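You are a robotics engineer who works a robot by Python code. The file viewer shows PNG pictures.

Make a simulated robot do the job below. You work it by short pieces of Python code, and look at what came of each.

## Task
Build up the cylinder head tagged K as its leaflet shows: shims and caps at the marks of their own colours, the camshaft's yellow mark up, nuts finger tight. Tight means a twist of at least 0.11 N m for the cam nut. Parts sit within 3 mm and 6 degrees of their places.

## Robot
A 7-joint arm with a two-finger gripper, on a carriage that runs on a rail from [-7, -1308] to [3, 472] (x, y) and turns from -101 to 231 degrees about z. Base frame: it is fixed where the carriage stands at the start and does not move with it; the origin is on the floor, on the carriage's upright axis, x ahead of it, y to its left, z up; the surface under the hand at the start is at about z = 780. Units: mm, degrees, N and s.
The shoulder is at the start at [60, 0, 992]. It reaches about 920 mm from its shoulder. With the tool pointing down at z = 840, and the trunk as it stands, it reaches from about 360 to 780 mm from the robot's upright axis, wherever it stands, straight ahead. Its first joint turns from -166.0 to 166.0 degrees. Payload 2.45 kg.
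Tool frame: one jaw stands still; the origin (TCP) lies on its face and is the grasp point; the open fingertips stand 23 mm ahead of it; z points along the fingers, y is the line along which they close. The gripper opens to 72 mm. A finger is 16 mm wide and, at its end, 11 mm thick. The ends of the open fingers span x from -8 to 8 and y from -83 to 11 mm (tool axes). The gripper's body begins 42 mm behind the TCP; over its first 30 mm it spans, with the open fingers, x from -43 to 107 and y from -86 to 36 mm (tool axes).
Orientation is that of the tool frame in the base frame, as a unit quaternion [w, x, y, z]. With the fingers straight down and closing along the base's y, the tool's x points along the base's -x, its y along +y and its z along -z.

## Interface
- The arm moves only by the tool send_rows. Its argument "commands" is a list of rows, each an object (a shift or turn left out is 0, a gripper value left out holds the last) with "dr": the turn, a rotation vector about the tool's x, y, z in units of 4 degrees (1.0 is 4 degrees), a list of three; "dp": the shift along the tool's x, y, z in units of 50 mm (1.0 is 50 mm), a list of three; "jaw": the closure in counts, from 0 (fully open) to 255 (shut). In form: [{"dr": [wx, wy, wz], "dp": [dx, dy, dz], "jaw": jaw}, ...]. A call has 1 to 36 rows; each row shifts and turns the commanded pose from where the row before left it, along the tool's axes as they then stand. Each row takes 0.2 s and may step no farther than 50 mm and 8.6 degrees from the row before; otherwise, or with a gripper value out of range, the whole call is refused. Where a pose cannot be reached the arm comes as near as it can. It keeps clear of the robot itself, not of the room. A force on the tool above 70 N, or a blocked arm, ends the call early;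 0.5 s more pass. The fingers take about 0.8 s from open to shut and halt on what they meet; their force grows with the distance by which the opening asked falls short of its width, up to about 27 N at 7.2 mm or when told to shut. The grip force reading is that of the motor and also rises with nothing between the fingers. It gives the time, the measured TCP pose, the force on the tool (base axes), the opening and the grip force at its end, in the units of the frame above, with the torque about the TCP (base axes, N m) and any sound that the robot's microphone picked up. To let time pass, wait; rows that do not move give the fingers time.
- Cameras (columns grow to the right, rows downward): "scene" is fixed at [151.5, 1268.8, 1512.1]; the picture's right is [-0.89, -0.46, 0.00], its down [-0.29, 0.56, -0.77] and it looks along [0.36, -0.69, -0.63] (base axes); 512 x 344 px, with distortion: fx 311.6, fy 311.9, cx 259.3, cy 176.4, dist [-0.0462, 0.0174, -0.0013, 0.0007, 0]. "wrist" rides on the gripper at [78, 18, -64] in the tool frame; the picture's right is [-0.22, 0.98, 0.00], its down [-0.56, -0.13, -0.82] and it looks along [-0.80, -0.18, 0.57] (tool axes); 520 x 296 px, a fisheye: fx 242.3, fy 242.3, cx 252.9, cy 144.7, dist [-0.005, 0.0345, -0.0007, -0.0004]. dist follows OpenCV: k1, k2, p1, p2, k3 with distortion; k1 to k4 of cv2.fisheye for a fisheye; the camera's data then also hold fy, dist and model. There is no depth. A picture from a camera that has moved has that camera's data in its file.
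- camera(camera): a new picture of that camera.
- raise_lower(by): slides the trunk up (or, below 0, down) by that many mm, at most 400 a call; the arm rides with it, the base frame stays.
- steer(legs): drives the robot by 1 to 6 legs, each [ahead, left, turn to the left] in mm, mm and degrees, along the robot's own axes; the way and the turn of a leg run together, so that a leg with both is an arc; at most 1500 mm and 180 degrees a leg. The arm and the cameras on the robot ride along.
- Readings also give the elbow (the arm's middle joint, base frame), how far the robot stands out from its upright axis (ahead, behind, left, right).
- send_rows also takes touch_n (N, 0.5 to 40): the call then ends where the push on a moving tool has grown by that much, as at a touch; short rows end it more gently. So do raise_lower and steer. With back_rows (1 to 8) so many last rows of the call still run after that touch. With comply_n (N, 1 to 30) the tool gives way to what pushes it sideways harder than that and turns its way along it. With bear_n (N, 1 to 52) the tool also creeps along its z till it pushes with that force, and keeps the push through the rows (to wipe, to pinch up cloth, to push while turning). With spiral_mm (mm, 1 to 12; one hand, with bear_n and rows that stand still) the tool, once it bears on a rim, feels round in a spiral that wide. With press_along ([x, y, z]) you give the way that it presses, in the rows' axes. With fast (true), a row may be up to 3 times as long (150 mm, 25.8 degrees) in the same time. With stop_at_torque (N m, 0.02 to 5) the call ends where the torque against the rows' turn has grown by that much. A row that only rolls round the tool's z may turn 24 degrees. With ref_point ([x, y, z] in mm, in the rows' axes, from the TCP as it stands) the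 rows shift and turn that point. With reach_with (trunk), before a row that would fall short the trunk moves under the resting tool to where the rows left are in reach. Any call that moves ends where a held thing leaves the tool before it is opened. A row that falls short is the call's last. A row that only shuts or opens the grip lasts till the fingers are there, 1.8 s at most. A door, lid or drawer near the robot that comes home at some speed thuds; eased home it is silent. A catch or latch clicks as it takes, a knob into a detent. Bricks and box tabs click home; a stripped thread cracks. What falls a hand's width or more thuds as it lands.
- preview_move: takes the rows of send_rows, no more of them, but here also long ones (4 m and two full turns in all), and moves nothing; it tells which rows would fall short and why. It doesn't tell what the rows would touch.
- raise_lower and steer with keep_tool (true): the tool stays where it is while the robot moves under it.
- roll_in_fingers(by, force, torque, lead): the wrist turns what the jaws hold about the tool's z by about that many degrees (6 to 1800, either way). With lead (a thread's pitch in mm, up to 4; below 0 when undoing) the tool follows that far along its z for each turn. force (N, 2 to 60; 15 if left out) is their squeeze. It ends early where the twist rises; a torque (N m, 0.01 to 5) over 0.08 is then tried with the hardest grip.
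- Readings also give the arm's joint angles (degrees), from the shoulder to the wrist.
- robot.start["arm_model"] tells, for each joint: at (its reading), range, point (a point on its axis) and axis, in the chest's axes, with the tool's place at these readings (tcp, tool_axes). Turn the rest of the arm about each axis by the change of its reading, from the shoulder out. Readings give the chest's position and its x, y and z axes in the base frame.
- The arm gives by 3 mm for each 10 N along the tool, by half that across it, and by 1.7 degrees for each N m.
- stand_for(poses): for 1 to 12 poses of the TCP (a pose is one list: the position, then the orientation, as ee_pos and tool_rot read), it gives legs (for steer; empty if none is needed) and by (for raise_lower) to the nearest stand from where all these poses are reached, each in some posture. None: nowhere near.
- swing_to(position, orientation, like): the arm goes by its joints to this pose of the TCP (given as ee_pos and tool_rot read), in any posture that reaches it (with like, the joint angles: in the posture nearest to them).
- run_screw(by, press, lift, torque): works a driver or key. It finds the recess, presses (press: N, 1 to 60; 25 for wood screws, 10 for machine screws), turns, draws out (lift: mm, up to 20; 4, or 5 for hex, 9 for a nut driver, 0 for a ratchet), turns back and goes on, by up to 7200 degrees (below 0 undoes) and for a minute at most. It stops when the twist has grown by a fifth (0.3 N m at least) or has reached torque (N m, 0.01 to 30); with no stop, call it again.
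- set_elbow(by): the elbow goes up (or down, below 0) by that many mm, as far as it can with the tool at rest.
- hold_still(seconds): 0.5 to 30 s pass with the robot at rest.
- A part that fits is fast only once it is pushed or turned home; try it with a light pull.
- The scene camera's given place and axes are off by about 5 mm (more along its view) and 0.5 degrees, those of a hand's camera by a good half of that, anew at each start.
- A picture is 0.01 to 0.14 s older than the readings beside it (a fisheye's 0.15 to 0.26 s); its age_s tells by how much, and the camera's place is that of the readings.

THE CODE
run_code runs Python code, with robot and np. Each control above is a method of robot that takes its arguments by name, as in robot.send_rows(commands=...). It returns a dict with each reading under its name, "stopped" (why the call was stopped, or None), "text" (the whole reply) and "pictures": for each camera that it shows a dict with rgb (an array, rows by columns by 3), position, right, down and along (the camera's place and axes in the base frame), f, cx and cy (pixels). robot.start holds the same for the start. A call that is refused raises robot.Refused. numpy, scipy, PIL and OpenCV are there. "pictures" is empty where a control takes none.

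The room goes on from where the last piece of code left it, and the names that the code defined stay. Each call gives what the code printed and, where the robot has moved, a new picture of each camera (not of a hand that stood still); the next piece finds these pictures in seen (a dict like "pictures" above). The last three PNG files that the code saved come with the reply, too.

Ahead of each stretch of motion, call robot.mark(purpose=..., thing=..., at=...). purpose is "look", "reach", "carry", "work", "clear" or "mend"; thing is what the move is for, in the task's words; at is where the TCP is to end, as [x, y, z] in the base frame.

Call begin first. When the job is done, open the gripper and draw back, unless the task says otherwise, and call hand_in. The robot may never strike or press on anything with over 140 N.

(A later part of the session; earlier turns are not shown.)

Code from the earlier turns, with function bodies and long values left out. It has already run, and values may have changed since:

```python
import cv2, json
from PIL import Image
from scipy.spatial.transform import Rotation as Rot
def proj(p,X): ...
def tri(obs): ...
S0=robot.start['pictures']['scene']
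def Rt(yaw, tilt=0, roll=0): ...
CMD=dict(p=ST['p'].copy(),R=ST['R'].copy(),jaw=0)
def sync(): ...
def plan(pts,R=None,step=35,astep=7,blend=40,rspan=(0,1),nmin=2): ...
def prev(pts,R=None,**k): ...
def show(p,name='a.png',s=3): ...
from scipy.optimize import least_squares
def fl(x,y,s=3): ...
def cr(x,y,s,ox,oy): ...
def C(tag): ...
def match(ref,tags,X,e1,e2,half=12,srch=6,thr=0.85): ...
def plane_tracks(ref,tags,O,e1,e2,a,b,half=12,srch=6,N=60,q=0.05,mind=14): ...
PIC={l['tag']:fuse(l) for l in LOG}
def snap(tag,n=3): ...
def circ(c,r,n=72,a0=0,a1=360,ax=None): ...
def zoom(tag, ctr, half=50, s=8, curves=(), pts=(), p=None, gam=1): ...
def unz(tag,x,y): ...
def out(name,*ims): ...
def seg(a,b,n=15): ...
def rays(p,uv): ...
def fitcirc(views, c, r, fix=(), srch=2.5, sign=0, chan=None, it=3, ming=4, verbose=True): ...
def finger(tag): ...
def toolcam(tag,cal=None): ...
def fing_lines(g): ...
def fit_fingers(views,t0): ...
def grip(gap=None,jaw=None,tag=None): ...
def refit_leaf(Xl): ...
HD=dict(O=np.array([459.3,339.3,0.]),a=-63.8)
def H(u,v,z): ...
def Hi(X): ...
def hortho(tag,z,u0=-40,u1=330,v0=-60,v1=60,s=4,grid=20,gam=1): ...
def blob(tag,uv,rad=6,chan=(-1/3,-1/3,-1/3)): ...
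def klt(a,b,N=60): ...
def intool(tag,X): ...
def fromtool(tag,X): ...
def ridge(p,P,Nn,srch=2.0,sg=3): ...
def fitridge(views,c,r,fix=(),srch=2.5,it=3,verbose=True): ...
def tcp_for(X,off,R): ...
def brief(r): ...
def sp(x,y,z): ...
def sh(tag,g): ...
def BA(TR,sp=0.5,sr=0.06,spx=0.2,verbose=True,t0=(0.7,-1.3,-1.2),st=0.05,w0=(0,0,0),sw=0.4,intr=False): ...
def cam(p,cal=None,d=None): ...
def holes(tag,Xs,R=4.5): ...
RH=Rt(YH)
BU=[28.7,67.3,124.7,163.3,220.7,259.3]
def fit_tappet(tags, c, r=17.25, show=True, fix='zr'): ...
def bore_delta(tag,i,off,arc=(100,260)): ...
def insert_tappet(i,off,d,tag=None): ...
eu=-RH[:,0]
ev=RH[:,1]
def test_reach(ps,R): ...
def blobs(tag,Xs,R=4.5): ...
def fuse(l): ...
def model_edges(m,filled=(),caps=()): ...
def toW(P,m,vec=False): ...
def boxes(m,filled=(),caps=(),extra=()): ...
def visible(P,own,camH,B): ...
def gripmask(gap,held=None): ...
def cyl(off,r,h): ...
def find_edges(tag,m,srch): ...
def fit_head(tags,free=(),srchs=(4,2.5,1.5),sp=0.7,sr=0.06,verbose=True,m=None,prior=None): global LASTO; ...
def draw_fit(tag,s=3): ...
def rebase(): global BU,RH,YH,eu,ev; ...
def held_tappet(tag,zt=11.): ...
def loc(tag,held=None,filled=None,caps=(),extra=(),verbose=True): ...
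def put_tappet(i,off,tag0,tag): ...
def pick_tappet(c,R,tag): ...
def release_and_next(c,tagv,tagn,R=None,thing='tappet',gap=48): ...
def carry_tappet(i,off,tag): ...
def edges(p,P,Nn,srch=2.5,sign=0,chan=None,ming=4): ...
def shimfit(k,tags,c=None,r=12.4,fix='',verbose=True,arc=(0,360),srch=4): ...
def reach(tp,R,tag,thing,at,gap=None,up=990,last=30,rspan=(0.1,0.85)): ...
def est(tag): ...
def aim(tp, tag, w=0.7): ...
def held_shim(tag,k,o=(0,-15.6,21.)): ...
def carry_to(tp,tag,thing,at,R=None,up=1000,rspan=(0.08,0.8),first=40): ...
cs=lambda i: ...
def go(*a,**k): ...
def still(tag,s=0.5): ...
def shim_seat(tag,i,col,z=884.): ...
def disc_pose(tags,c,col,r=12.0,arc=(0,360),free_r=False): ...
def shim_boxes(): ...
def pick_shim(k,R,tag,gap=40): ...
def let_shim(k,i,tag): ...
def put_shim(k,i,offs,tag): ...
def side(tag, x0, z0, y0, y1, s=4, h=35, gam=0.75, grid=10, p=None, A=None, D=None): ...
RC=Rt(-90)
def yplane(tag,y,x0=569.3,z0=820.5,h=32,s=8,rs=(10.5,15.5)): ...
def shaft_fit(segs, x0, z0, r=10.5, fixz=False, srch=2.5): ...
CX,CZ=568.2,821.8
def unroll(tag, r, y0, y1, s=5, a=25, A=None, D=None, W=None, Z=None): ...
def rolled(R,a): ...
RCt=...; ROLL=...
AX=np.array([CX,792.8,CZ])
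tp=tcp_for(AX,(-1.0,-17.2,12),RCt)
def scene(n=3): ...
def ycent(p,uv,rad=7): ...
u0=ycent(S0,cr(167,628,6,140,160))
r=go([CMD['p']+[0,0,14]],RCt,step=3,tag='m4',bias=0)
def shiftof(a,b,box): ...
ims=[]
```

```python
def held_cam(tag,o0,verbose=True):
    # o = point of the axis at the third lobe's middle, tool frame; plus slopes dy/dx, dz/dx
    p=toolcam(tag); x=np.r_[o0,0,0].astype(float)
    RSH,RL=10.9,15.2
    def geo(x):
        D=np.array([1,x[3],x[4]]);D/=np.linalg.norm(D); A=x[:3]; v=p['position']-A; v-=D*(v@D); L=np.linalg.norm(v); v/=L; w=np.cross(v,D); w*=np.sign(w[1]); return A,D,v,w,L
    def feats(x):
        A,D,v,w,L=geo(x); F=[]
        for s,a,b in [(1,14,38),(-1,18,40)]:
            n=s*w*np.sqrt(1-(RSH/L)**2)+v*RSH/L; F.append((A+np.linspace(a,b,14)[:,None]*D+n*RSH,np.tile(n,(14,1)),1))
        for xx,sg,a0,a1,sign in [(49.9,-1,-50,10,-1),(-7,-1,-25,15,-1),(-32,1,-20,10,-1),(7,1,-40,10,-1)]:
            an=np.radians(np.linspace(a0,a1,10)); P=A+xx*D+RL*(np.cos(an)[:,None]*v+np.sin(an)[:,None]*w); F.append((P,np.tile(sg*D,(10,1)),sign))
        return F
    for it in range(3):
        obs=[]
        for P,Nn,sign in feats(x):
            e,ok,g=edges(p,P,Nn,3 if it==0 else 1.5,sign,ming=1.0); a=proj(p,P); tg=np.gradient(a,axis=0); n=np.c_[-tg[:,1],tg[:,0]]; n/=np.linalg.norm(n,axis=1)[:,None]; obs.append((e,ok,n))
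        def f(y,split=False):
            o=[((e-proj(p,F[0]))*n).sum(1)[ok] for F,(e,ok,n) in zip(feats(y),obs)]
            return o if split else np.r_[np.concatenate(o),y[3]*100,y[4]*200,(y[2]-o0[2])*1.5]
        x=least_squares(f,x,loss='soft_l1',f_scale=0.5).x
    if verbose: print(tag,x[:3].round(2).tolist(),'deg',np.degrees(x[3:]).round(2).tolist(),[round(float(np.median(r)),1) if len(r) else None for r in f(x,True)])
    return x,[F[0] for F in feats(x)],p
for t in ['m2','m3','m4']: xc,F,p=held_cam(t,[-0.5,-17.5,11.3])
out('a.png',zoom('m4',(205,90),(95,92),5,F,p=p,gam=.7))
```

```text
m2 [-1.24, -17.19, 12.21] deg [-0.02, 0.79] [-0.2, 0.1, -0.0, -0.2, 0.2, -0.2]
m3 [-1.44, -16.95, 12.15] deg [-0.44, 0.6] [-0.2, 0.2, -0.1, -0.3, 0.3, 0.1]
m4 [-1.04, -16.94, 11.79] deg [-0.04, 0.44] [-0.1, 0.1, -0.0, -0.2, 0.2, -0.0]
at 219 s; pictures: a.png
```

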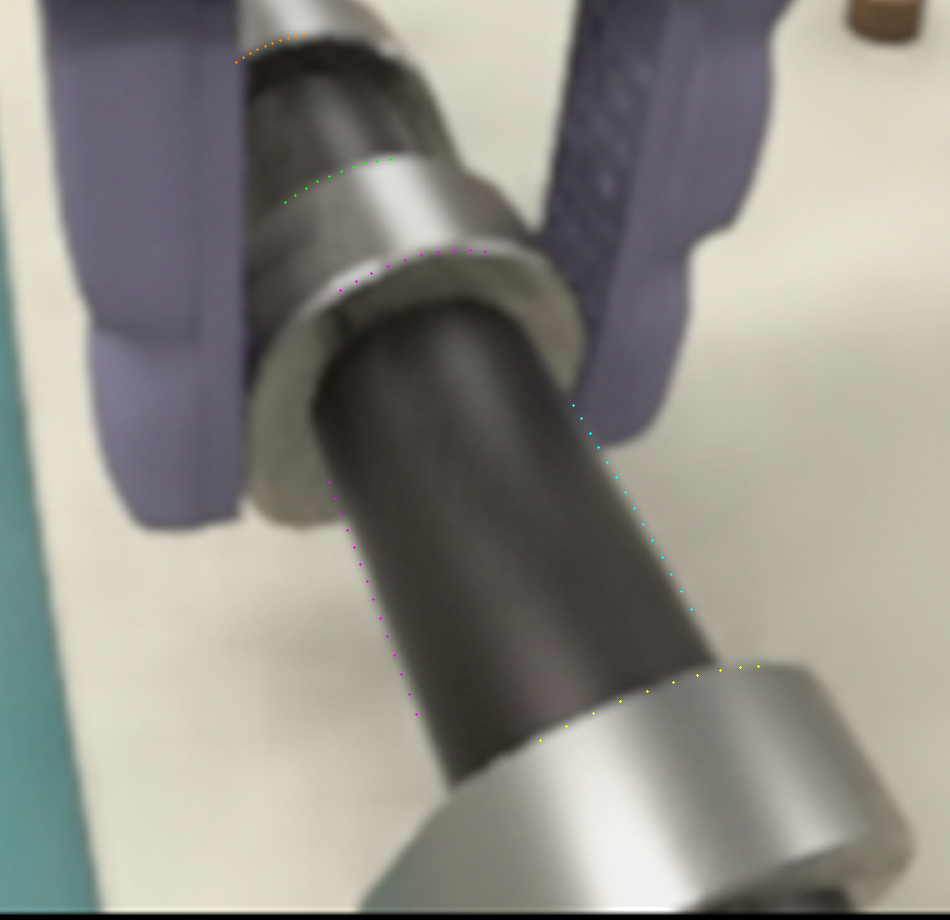

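```python
offc=np.array([-1.0,-16.9,11.8])
RHc=rolled(Rt(HD['a']),-np.sign(ROLL)*13.3); print(RHc[:,2]@ev, RHc[:,2])
tp=tcp_for(H(BU[2],0,945),offc,RHc); p=CMD['p']
robot.mark(purpose='carry',thing='camshaft',at=(tp-[0,0,43]).tolist())
pts=[p+[0,0,50],np.array([p[0]-15,p[1]-110,1002]),np.array([tp[0],tp[1],1002]),tp]
kw=dict(step=26,blend=40,rspan=(0.15,0.8))
print(len(plan(pts,RHc,**kw))); prev(pts,RHc,**kw)
r=go(pts,RHc,tag='n1',**kw)
xc,F,p=held_cam('n1',offc)
def camhull(o):
    hs=[]
    for a,b,r in [(-180,90,12),(-7,7,23),(-46,-32,23),(50,64,23),(-104,-90,23),(-143,-129,23),(-79,-57,13.5),(-176,-153,13.5)]:
        xs=np.linspace(a,b,max(2,int((b-a)/15)))
        for x0,x1 in zip(xs[:-1],xs[1:]):
            if x0<75: hs.append(np.vstack([circ(o+[x,0,0],r,16,ax=(np.array([0,1.,0]),np.array([0,0,1.]))) for x in (x0,min(x1,75))]))
    return hs
hc=camhull(offc)
loc('n1',hc,extra=shim_boxes())
Image.fromarray(draw_fit('n1')).save('a.png')
print(Hi(fromtool('n1',xc[:3])),Hi(fromtool('n1',xc[:3]+[124.3,0,0])),Hi(fromtool('n1',xc[:3]+[-163.4,0,0])))
```

```text
0.2300485992945119 [ 0.2  0.1 -1. ]
30
every row is in reach
t 226.0 pos [527.7, 225.6, 961.1] H [124.7  13.2 961.1] err [ 0.1 -1.4  0.7] rerr [-0.23, -0.1, -0.53] F [-0.3, 0.5, -13.1] T [0.1, -0.18, 0.0] gap 32.2 gf 26.9
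   > mean force: [-0.19, -0.37, -13.71]
n1 [-1.15, -17.0, 12.11] deg [0.12, 0.11] [-0.3, 0.2, 0.0, -0.0, 0.1, 0.0]
n1 n 80 med 0.11 d [-0.9, 0.17, -0.8, 0.0, 0.01, 0.01] sd [0.28, 0.39, 0.24] tcp [123.5  12.  960. ]
[124.6  -1.8 944.3] [  0.3  -0.8 943.9] [288.   -3.2 944.9]
at 226 s; pictures: scene, wrist, a.png
```

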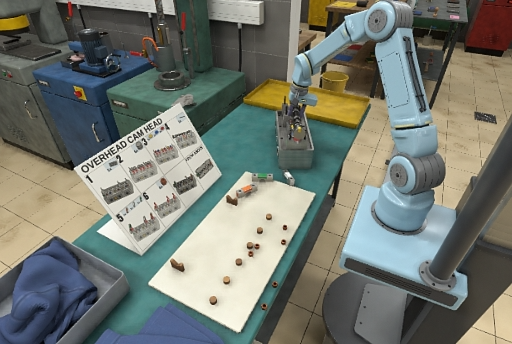

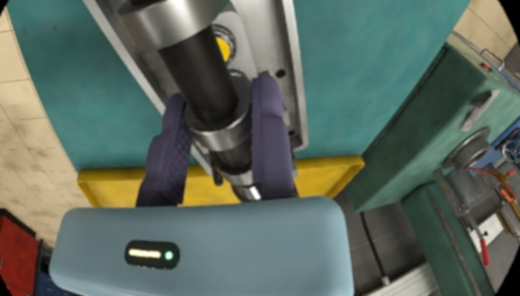

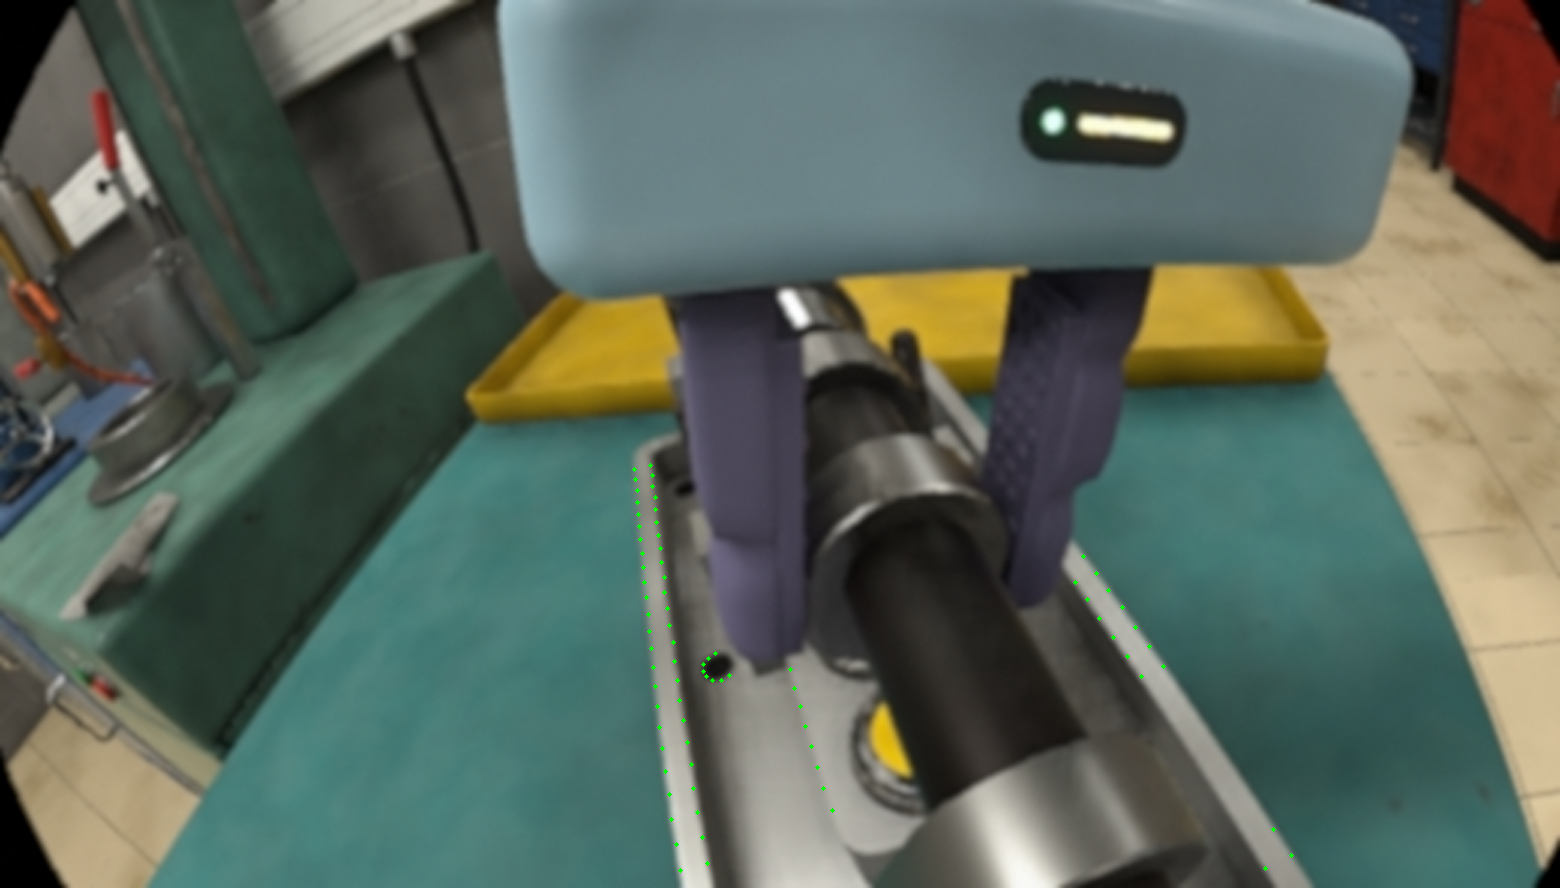

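```python
def resync(tag,w=0.8):
    CMD['p']=CMD['p']+w*(est(tag)-CMD['p']); e=Rot.from_matrix(PIC[tag]['Rtool']@CMD['R'].T).as_rotvec(); CMD['R']=Rot.from_rotvec(w*e).as_matrix()@CMD['R']
resync('n1')
tp=tcp_for(H(BU[2],0,915),xc[:3],RHc)
r=go([tp+[0,0,15],tp],RHc,tag='n2',step=7,blend=8,rspan=(0,0.5),bias=0)
xc,F,p=held_cam('n2',offc); loc('n2',hc,extra=shim_boxes())
print(Hi(fromtool('n2',xc[:3])),Hi(fromtool('n2',xc[:3]+[124.3,0,0])),Hi(fromtool('n2',xc[:3]+[-163.4,0,0])))
PIC['S4']=scene(5)
out('a.png',zoom('S4',H(-20,0,912),(24,24),20,gam=.8))
```

```text
t 228.3 pos [526.6, 226.7, 931.6] H [123.2  12.7 931.6] err [-1.  -0.5  0.9] rerr [0.17, -0.02, 0.19] F [-0.2, 0.3, -13.3] T [0.15, -0.13, 0.03] gap 32.2 gf 27.1
   > mean force: [0.04, 0.38, -13.45]
n2 [-0.97, -17.07, 11.87] deg [0.21, 0.01] [-0.1, -0.1, 0.0, 0.1, 0.1, 0.0]
n2 n 96 med 0.14 d [-0.26, 0.46, -0.71, -0.01, -0.01, -0.04] sd [0.24, 0.33, 0.17] tcp [123.1  12.9 930.8]
[124.   -1.  915.3] [ -0.3  -1.3 915.5] [287.4  -0.6 915. ]
at 228 s; pictures: scene, wrist, a.png
```

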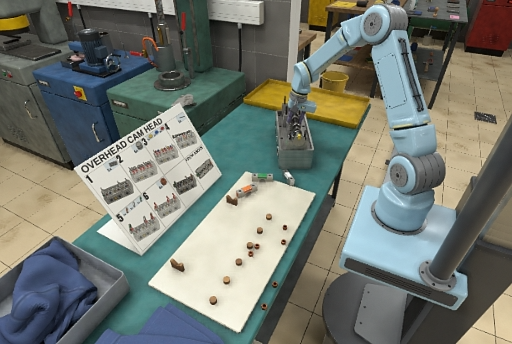

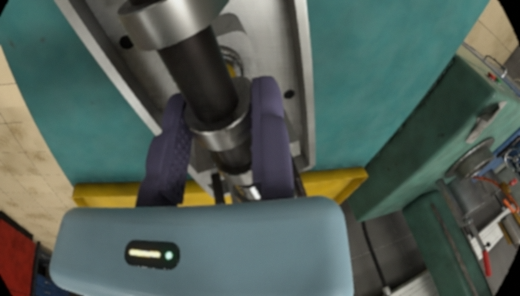

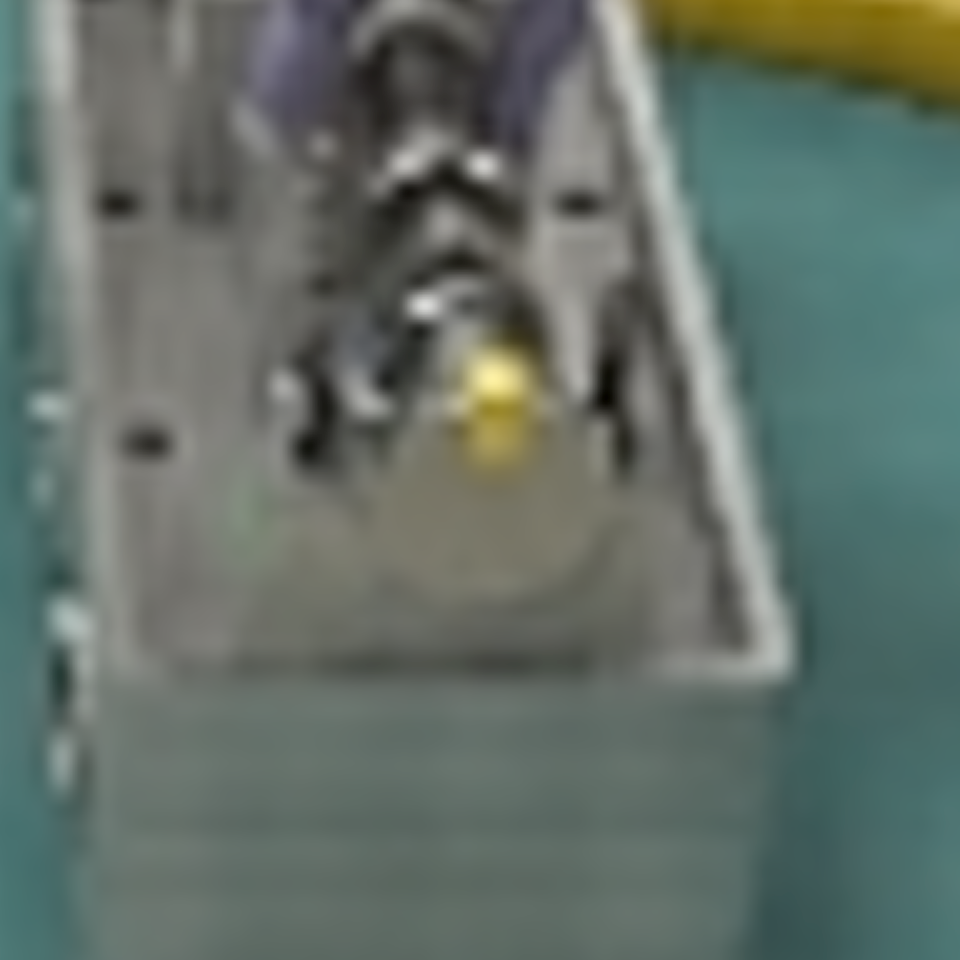

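```python
p=CMD['p']+ev*0.9+eu*0.25
r=go([p+[0,0,-3],p+[0,0,-16]],RHc,step=2,touch_n=4,blend=1.5,bias=0)
still('n3'); xc,F,p=held_cam('n3',offc); loc('n3',hc,extra=shim_boxes())
print(Hi(fromtool('n3',xc[:3])),Hi(fromtool('n3',xc[:3]+[124.3,0,0])),Hi(fromtool('n3',xc[:3]+[-163.4,0,0])))
show(PIC['n3'])
```

```text
t 231.0 pos [528.6, 227.6, 918.4] H [123.3  14.9 918.4] err [ 0.1  0.2 -0. ] rerr [-0.14, -0.1, 0.16] F [0.1, 1.1, -12.6] T [0.04, -0.17, 0.04] gap 32.2 gf 26.6
   > stopped in row 11: the force on the tool changed by as much as was asked; the commanded pose now lies on the row's line, as far along as the tool got
t 231.5 pos [528.3, 228.0, 918.5] H [122.8  14.8 918.5] err [-0.2  0.6  0.1] rerr [-0.14, -0.1, 0.16] F [0.1, 0.8, -11.9] T [0.04, -0.16, 0.07] gap 32.2 gf 27.1
   > mean force: [0.4, -0.03, -11.91]
n3 [-0.83, -16.81, 11.99] deg [-0.1, 0.12] [-0.4, 0.1, -0.0, -0.1, 0.4, 0.0]
n3 n 95 med 0.11 d [-0.55, -0.3, -0.05, -0.01, 0.0, -0.02] sd [0.21, 0.28, 0.15] tcp [122.8  13.8 918.7]
[123.8   0.2 903.2] [ -0.5  -0.2 902.9] [287.2   0.7 903.6]
at 231 s; pictures: scene, wrist, a.png
```

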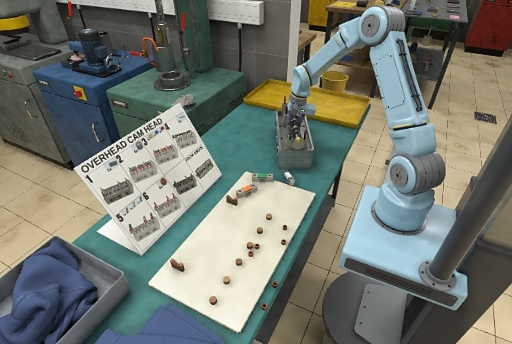

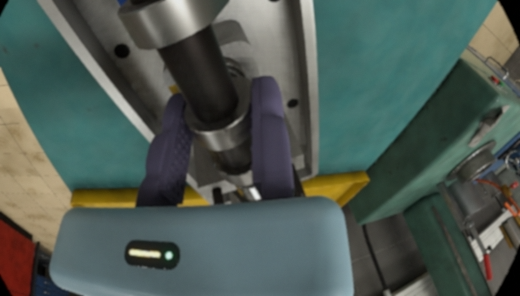

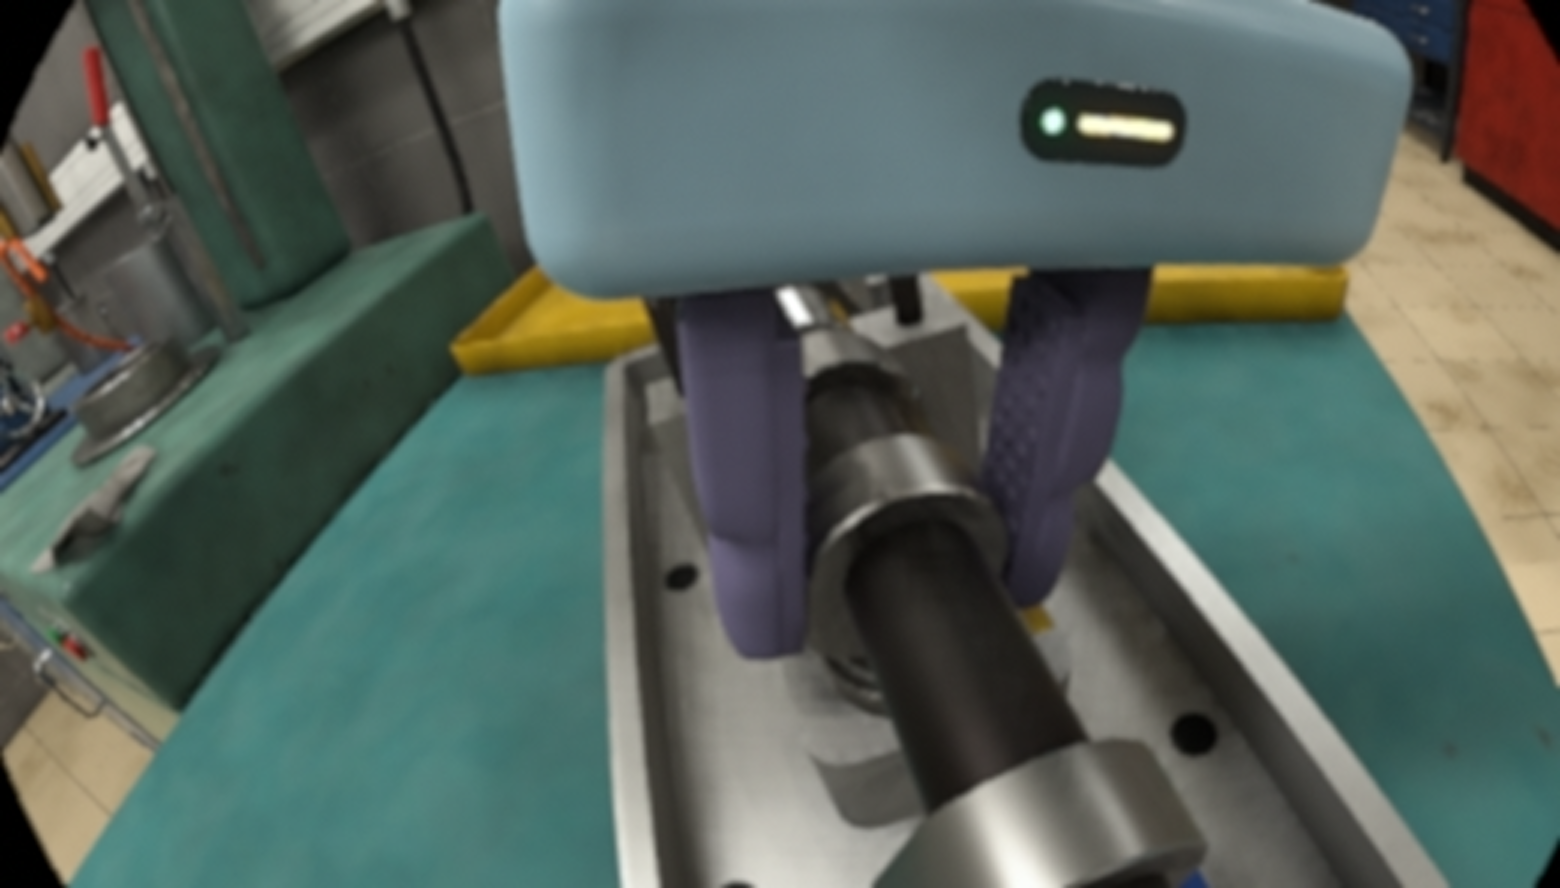

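```python
robot.mark(purpose='clear',thing='camshaft',at=(CMD['p']-RHc[:,2]*45).tolist())
go([CMD['p']+[0,0,0.9]],RHc,nmin=1,gap=37,hold=3,bias=0)
go([CMD['p']+RHc[:,1]*3.2+[0,0,0.5]],RHc,nmin=2,gap=43,tag='n4',bias=0)
xc,F,p=held_cam('n4',offc+[0,-3,2.5]); loc('n4',camhull(xc[:3]),extra=shim_boxes())
print(Hi(fromtool('n4',xc[:3])))
out('a.png',zoom('n3',(205,90),(75,88),4,gam=.7),zoom('n4',(205,90),(75,88),4,gam=.7))
```

```text
t 232.6 pos [528.5, 229.3, 920.8] H [121.7  15.6 920.8] err [0.  1.9 1.5] rerr [-0.05, -0.16, 0.16] F [2.4, 0.3, 1.4] T [0.02, 0.02, -0.01] gap 36.3 gf 0.1
   > mean force: [2.08, 0.12, 1.09]
t 234.3 pos [532.6, 229.6, 921.3] H [123.3  19.4 921.3] err [1.4 0.8 0.8] rerr [-0.05, -0.16, 0.16] F [0.8, -0.3, -0.4] T [0.01, 0.01, -0.02] gap 42.4 gf 0.1
   > mean force: [0.03, 0.04, 0.17]
n4 [-1.21, -20.29, 13.25] deg [-0.15, 0.06] [-0.4, 0.2, -0.2, 0.1, -0.1, 0.2]
n4 n 106 med 0.15 d [-2.26, -0.15, -0.54, -0.02, 0.01, -0.01] sd [0.2, 0.25, 0.15] tcp [122.6  17.3 920.7]
[123.9   0.6 903.1]
at 234 s; pictures: scene, wrist, a.png
```

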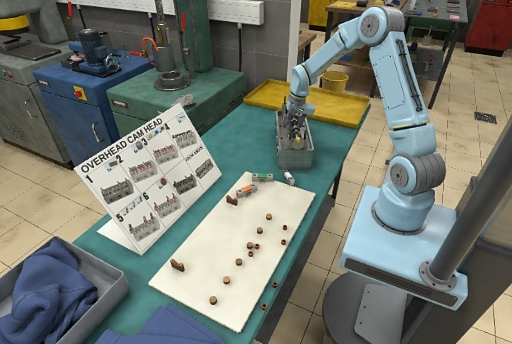

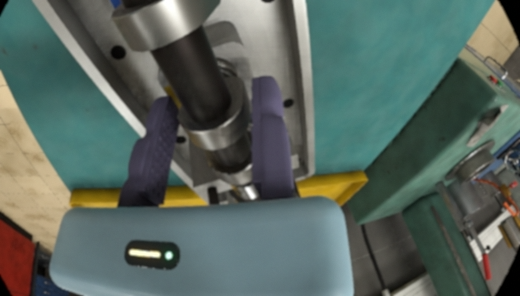

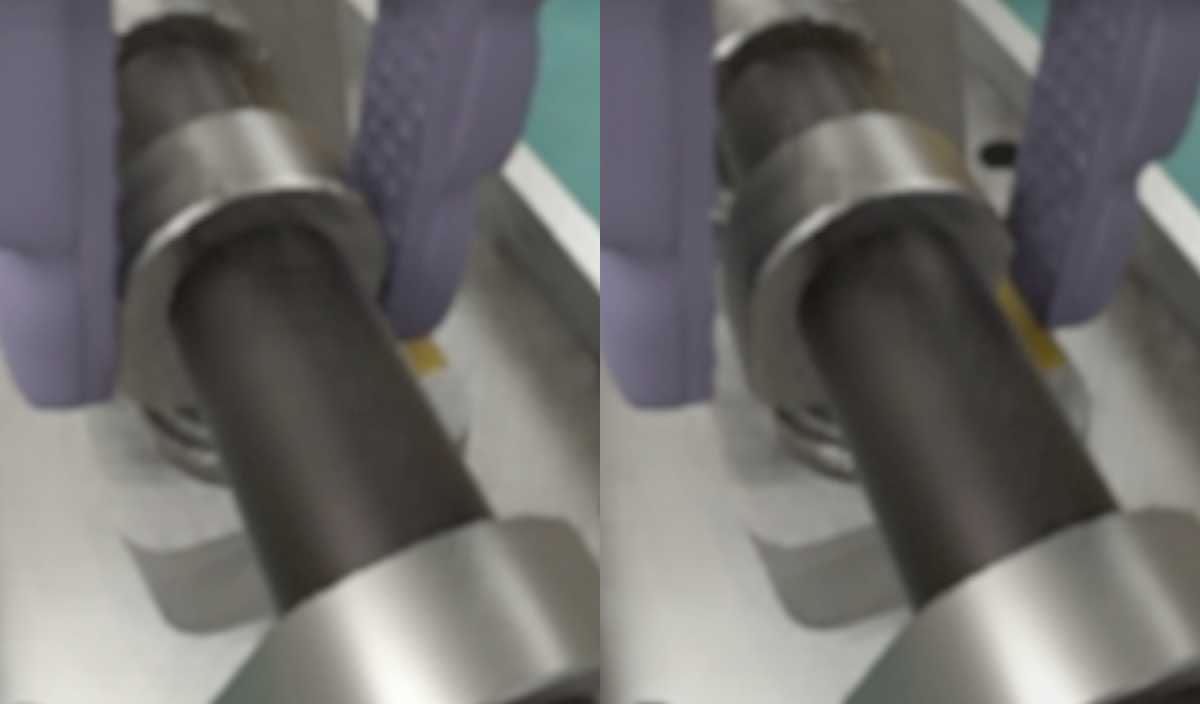

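```python
p=CMD['p']-RHc[:,2]*40
go([p,[p[0],p[1],990],H(-50,16,990),H(-85,16,955)],RH,tag='n5',step=30,blend=25,rspan=(0.15,0.7),gap=36,jspan=(0.4,1))
show(PIC['n5'])
out('b.png',zoom('t2a',[450,440,810],(60,70),5,gam=.8),zoom('t2a',[525,478,810],(70,45),5,gam=.8))
out('c.png',zoom('c1',[550,560,810],(55,35),6,gam=.8),zoom('t3a',[550,560,810],(55,40),6,gam=.8))
```

```text
t 237.6 pos [436.4, 414.7, 956.0] H [-85.3  16.5 956. ] err [0.3 0.5 1. ] rerr [0.08, -0.32, 0.22] F [-0.7, 0.1, 0.5] T [0.02, -0.01, 0.02] gap 35.7 gf 0.1
   > mean force: [0.11, 0.26, 0.06]
at 238 s; pictures: scene, wrist, a.png, b.png, c.png
```

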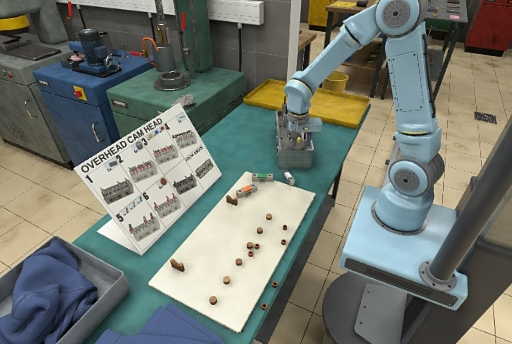

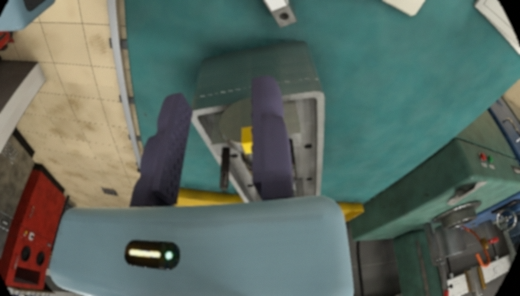

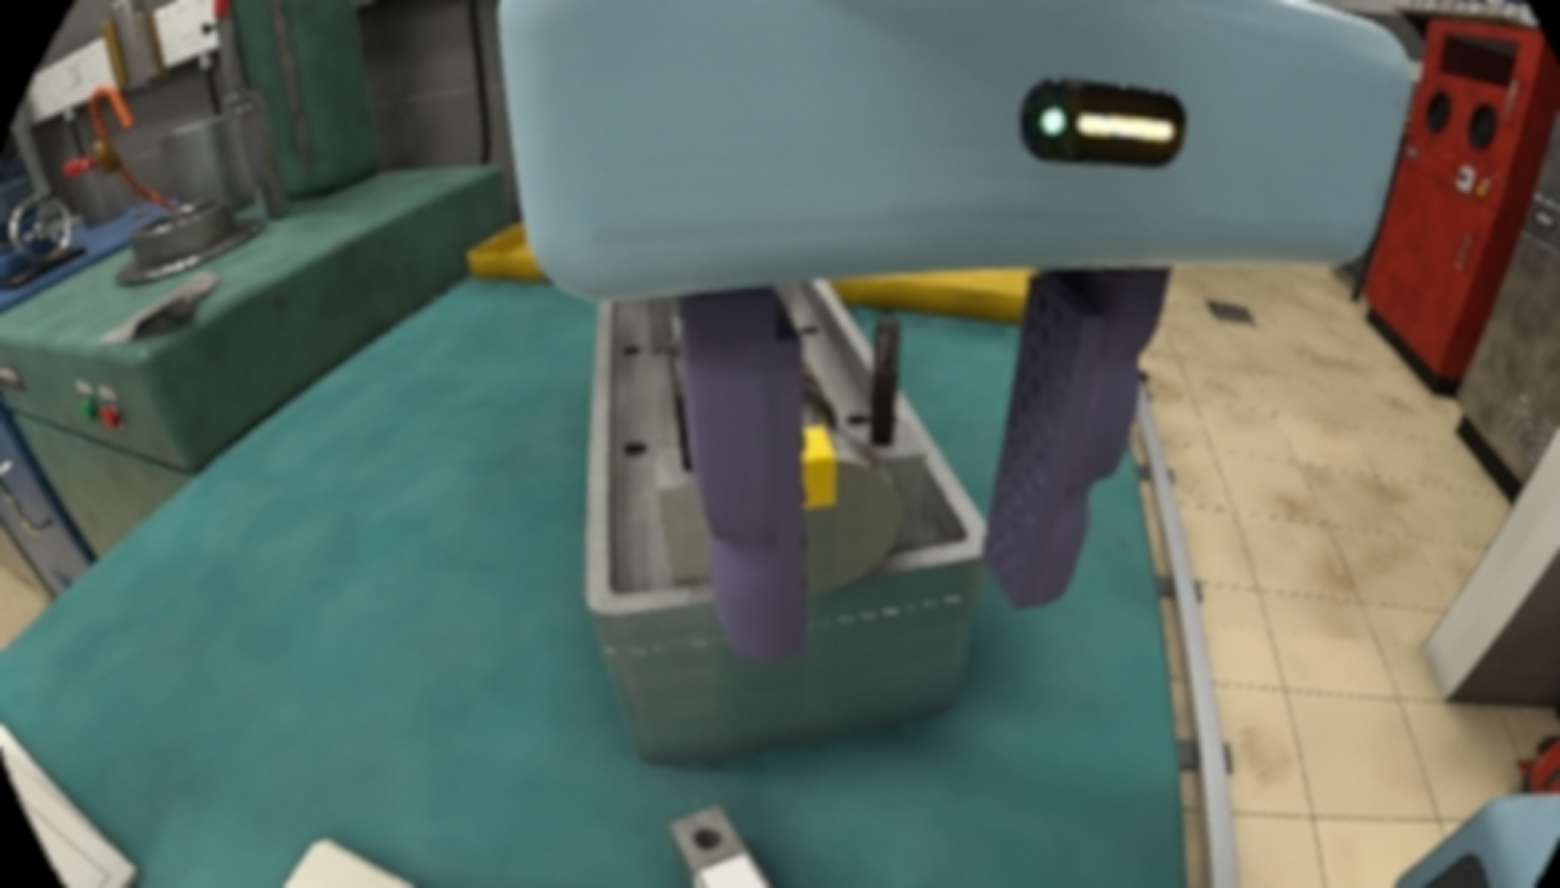

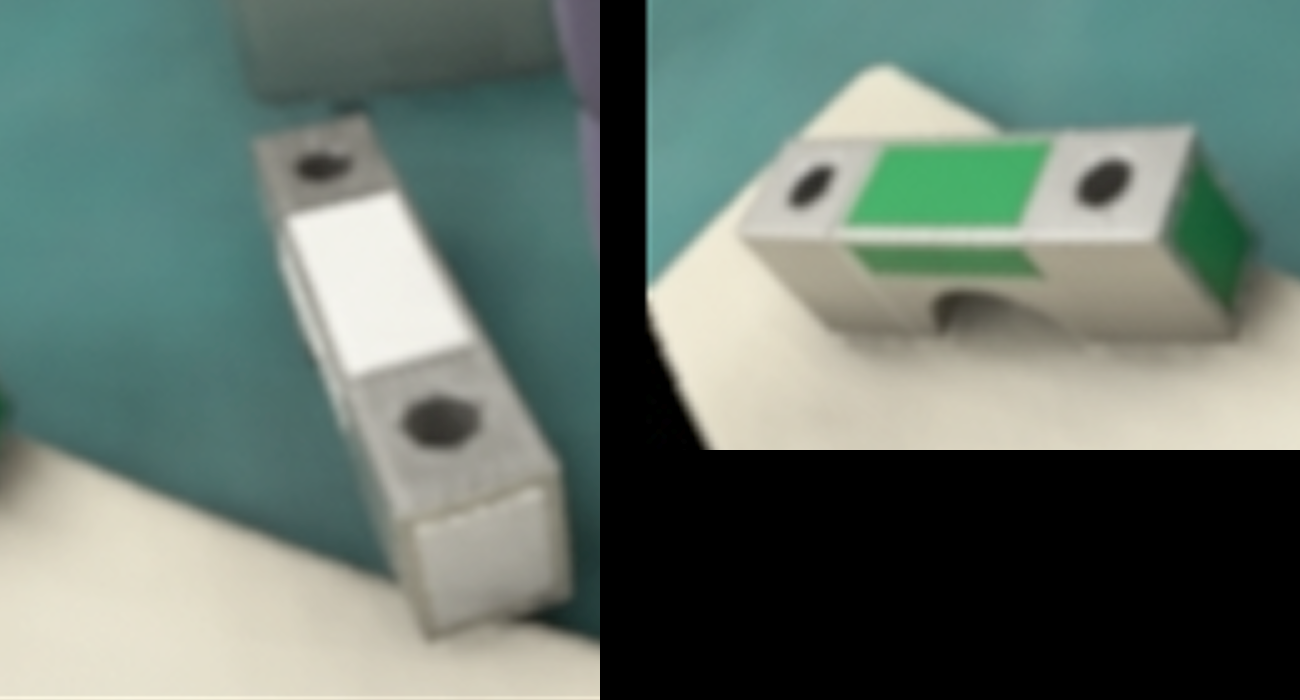

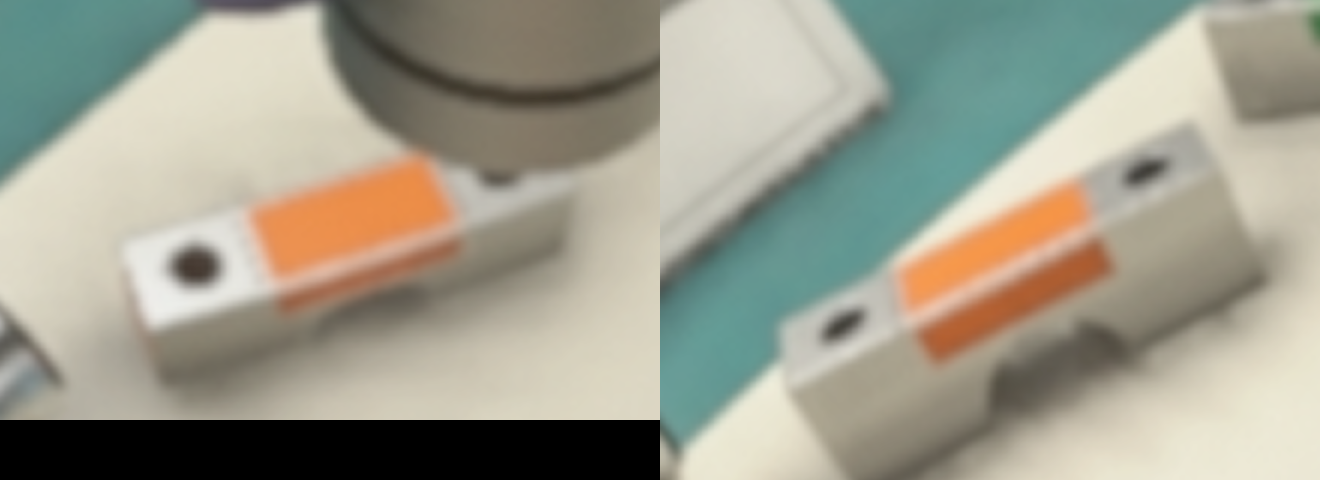

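```python
CAMB=[('cam',(-35,-22,880),(300,22,926))]
loc('n5',None,extra=CAMB)
def uplane(tag,u,z0=902.7,h=32,s=10,rs=(21,)):
    p=C(tag); g=np.arange(h,-h,-1/s); V,Z=np.meshgrid(g,g); a=np.radians(HD['a'])
    P=H(u,0,z0)+V[...,None]*np.array([-np.sin(a),np.cos(a),0])+Z[...,None]*np.array([0,0,1.])
    uv=proj(p,P).astype(np.float32); im=cv2.remap(p['rgb'],uv[...,0],uv[...,1],cv2.INTER_CUBIC); im=(255*(im/255.)**.7).astype(np.uint8)
    for r in rs:
        for a in np.arange(0,360,7.5): cv2.circle(im,(int((h+r*np.cos(np.radians(a)))*s),int((h+r*np.sin(np.radians(a)))*s)),1,(255,0,255),-1)
    for v in (-4,0,4):
        for z in np.arange(0,26,2): cv2.circle(im,(int((h+v)*s),int((h-z)*s)),1,(0,0,255),-1)
    return im
out('a.png',uplane('n5',-34.6))
def hole_px(tag,uv,rad): return blob(tag,uv,rad)
W1={'c1':hole_px('c1',fl(1176,607),5),'n5':hole_px('n5',fl(706,839),8),'t2a':hole_px('t2a',(336,106.5),7)}
W2={'c1':hole_px('c1',fl(1236,692),6),'t2a':hole_px('t2a',(311.5,56),10),'S0':cr(903,107,6,140,160)}
G1={'c1':hole_px('c1',fl(1054,638),6),'t2a':hole_px('t2a',(428.5,70),8),'S0':cr(778,92,6,140,160)}
G2={'t2a':hole_px('t2a',(487,70),7),'S0':cr(690,90,6,140,160),'drive':fl(997,868)}
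O1={'c1':hole_px('c1',fl(736,786),8),'leaf2':hole_px('leaf2',fl(1382,848),7),'t3a':hole_px('t3a',(463,109),5)}
O2={'leaf2':hole_px('leaf2',fl(1510,853),6),'t3a':hole_px('t3a',(412.5,134),5),'t4a':hole_px('t4a',fl(880,321),5)}
CAPH={}
for n,T in dict(W1=W1,W2=W2,G1=G1,G2=G2,O1=O1,O2=O2).items():
    X,e=tri([(C(k),uv) for k,uv in T.items()]); CAPH[n]=X; print(n,X,e)
for a in 'WGO':
    d=CAPH[a+'2']-CAPH[a+'1']; print(a,(CAPH[a+'1']+CAPH[a+'2'])/2,'len %.1f'%np.linalg.norm(d),'heading %.1f'%np.degrees(np.arctan2(d[1],d[0])),'pitch %.1f'%np.degrees(np.arcsin(d[2]/np.linalg.norm(d))))
```

```text
n5 n 94 med 0.15 d [0.05, 0.47, -0.24, 0.01, -0.01, 0.0] sd [0.28, 0.33, 0.34] tcp [-86.   16.4 955.7]
W1 [466.4 407.1 806.4] [array([ 1. , -0.2]), array([-1.6, -1. ]), array([0.5, 2.1])]
W2 [429.6 448.9 818.9] [array([ 1.2, -0.9]), array([5.8, 1.8]), array([1.1, 0. ])]
G1 [505.7 462.9 812.3] [array([ 1.5, -0.3]), array([1.1, 1.3]), array([0.6, 0.1])]
G2 [556.9 485.6 810.2] [array([1.5, 0.1]), array([-0.3,  0.4]), array([-1.3, -0.2])]
O1 [561.8 583.1 809.3] [array([1.8, 0.4]), array([-0.6, -1. ]), array([-1. ,  0.4])]
O2 [535.2 536.8 810.1] [array([-0.4, -0.8]), array([-0. ,  0.8]), array([ 0.7, -0.4])]
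W [448.  428.  812.6] len 57.1 heading 131.4 pitch 12.6
G [531.3 474.2 811.3] len 56.1 heading 23.9 pitch -2.1
O [548.5 560.  809.7] len 53.4 heading -119.8 pitch 0.9
at 238 s; pictures: a.png
```

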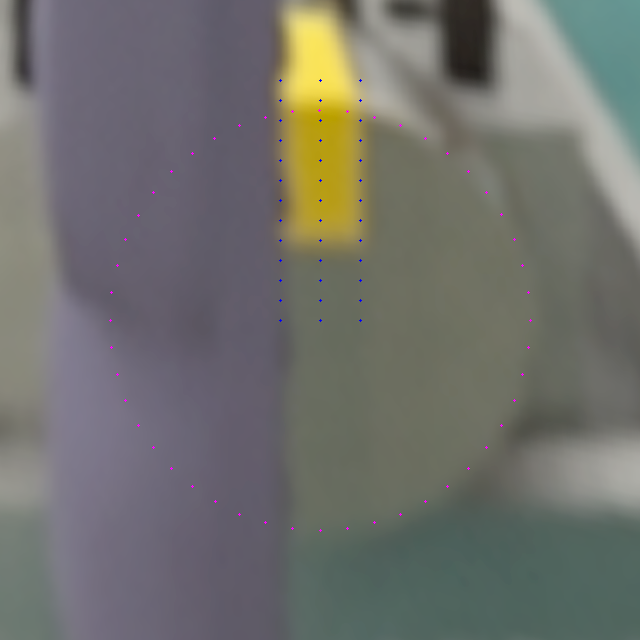

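```python
RW=Rt(-48.6)
cW=np.array([448,428,811.]); gp=cW+RW[:,0]*18
tp=tcp_for(gp,(0,-13,0),RW); tp[2]=868
def body_u(tp,R): return np.array([Hi(tp+R@np.array([x,y,z])) for x in(-43,) for y in(-86,36) for z in(-42,)])
print(Hi(tp),body_u(tp,RW))
robot.mark(purpose='reach',thing='white cap',at=[tp[0],tp[1],832])
go([[tp[0],tp[1],940],tp],RW,tag='w1',step=25,blend=25,rspan=(0,0.5),gap=32)
show(PIC['w1'])
```

```text
[-112.7   40.8  868. ] [[-49.2 -31.4 910. ]
 [-80.3  86.6 910. ]]
t 239.9 pos [444.2, 449.0, 869.0] H [-112.5   38.8  869. ] err [-1.6 -1.1  1. ] rerr [0.0, 0.0, 0.34] F [0.5, 0.1, 0.3] T [0.0, -0.01, 0.01] gap 31.7 gf 0.0
   > mean force: [0.1, -0.18, -0.15]
at 240 s; pictures: scene, wrist, a.png
```

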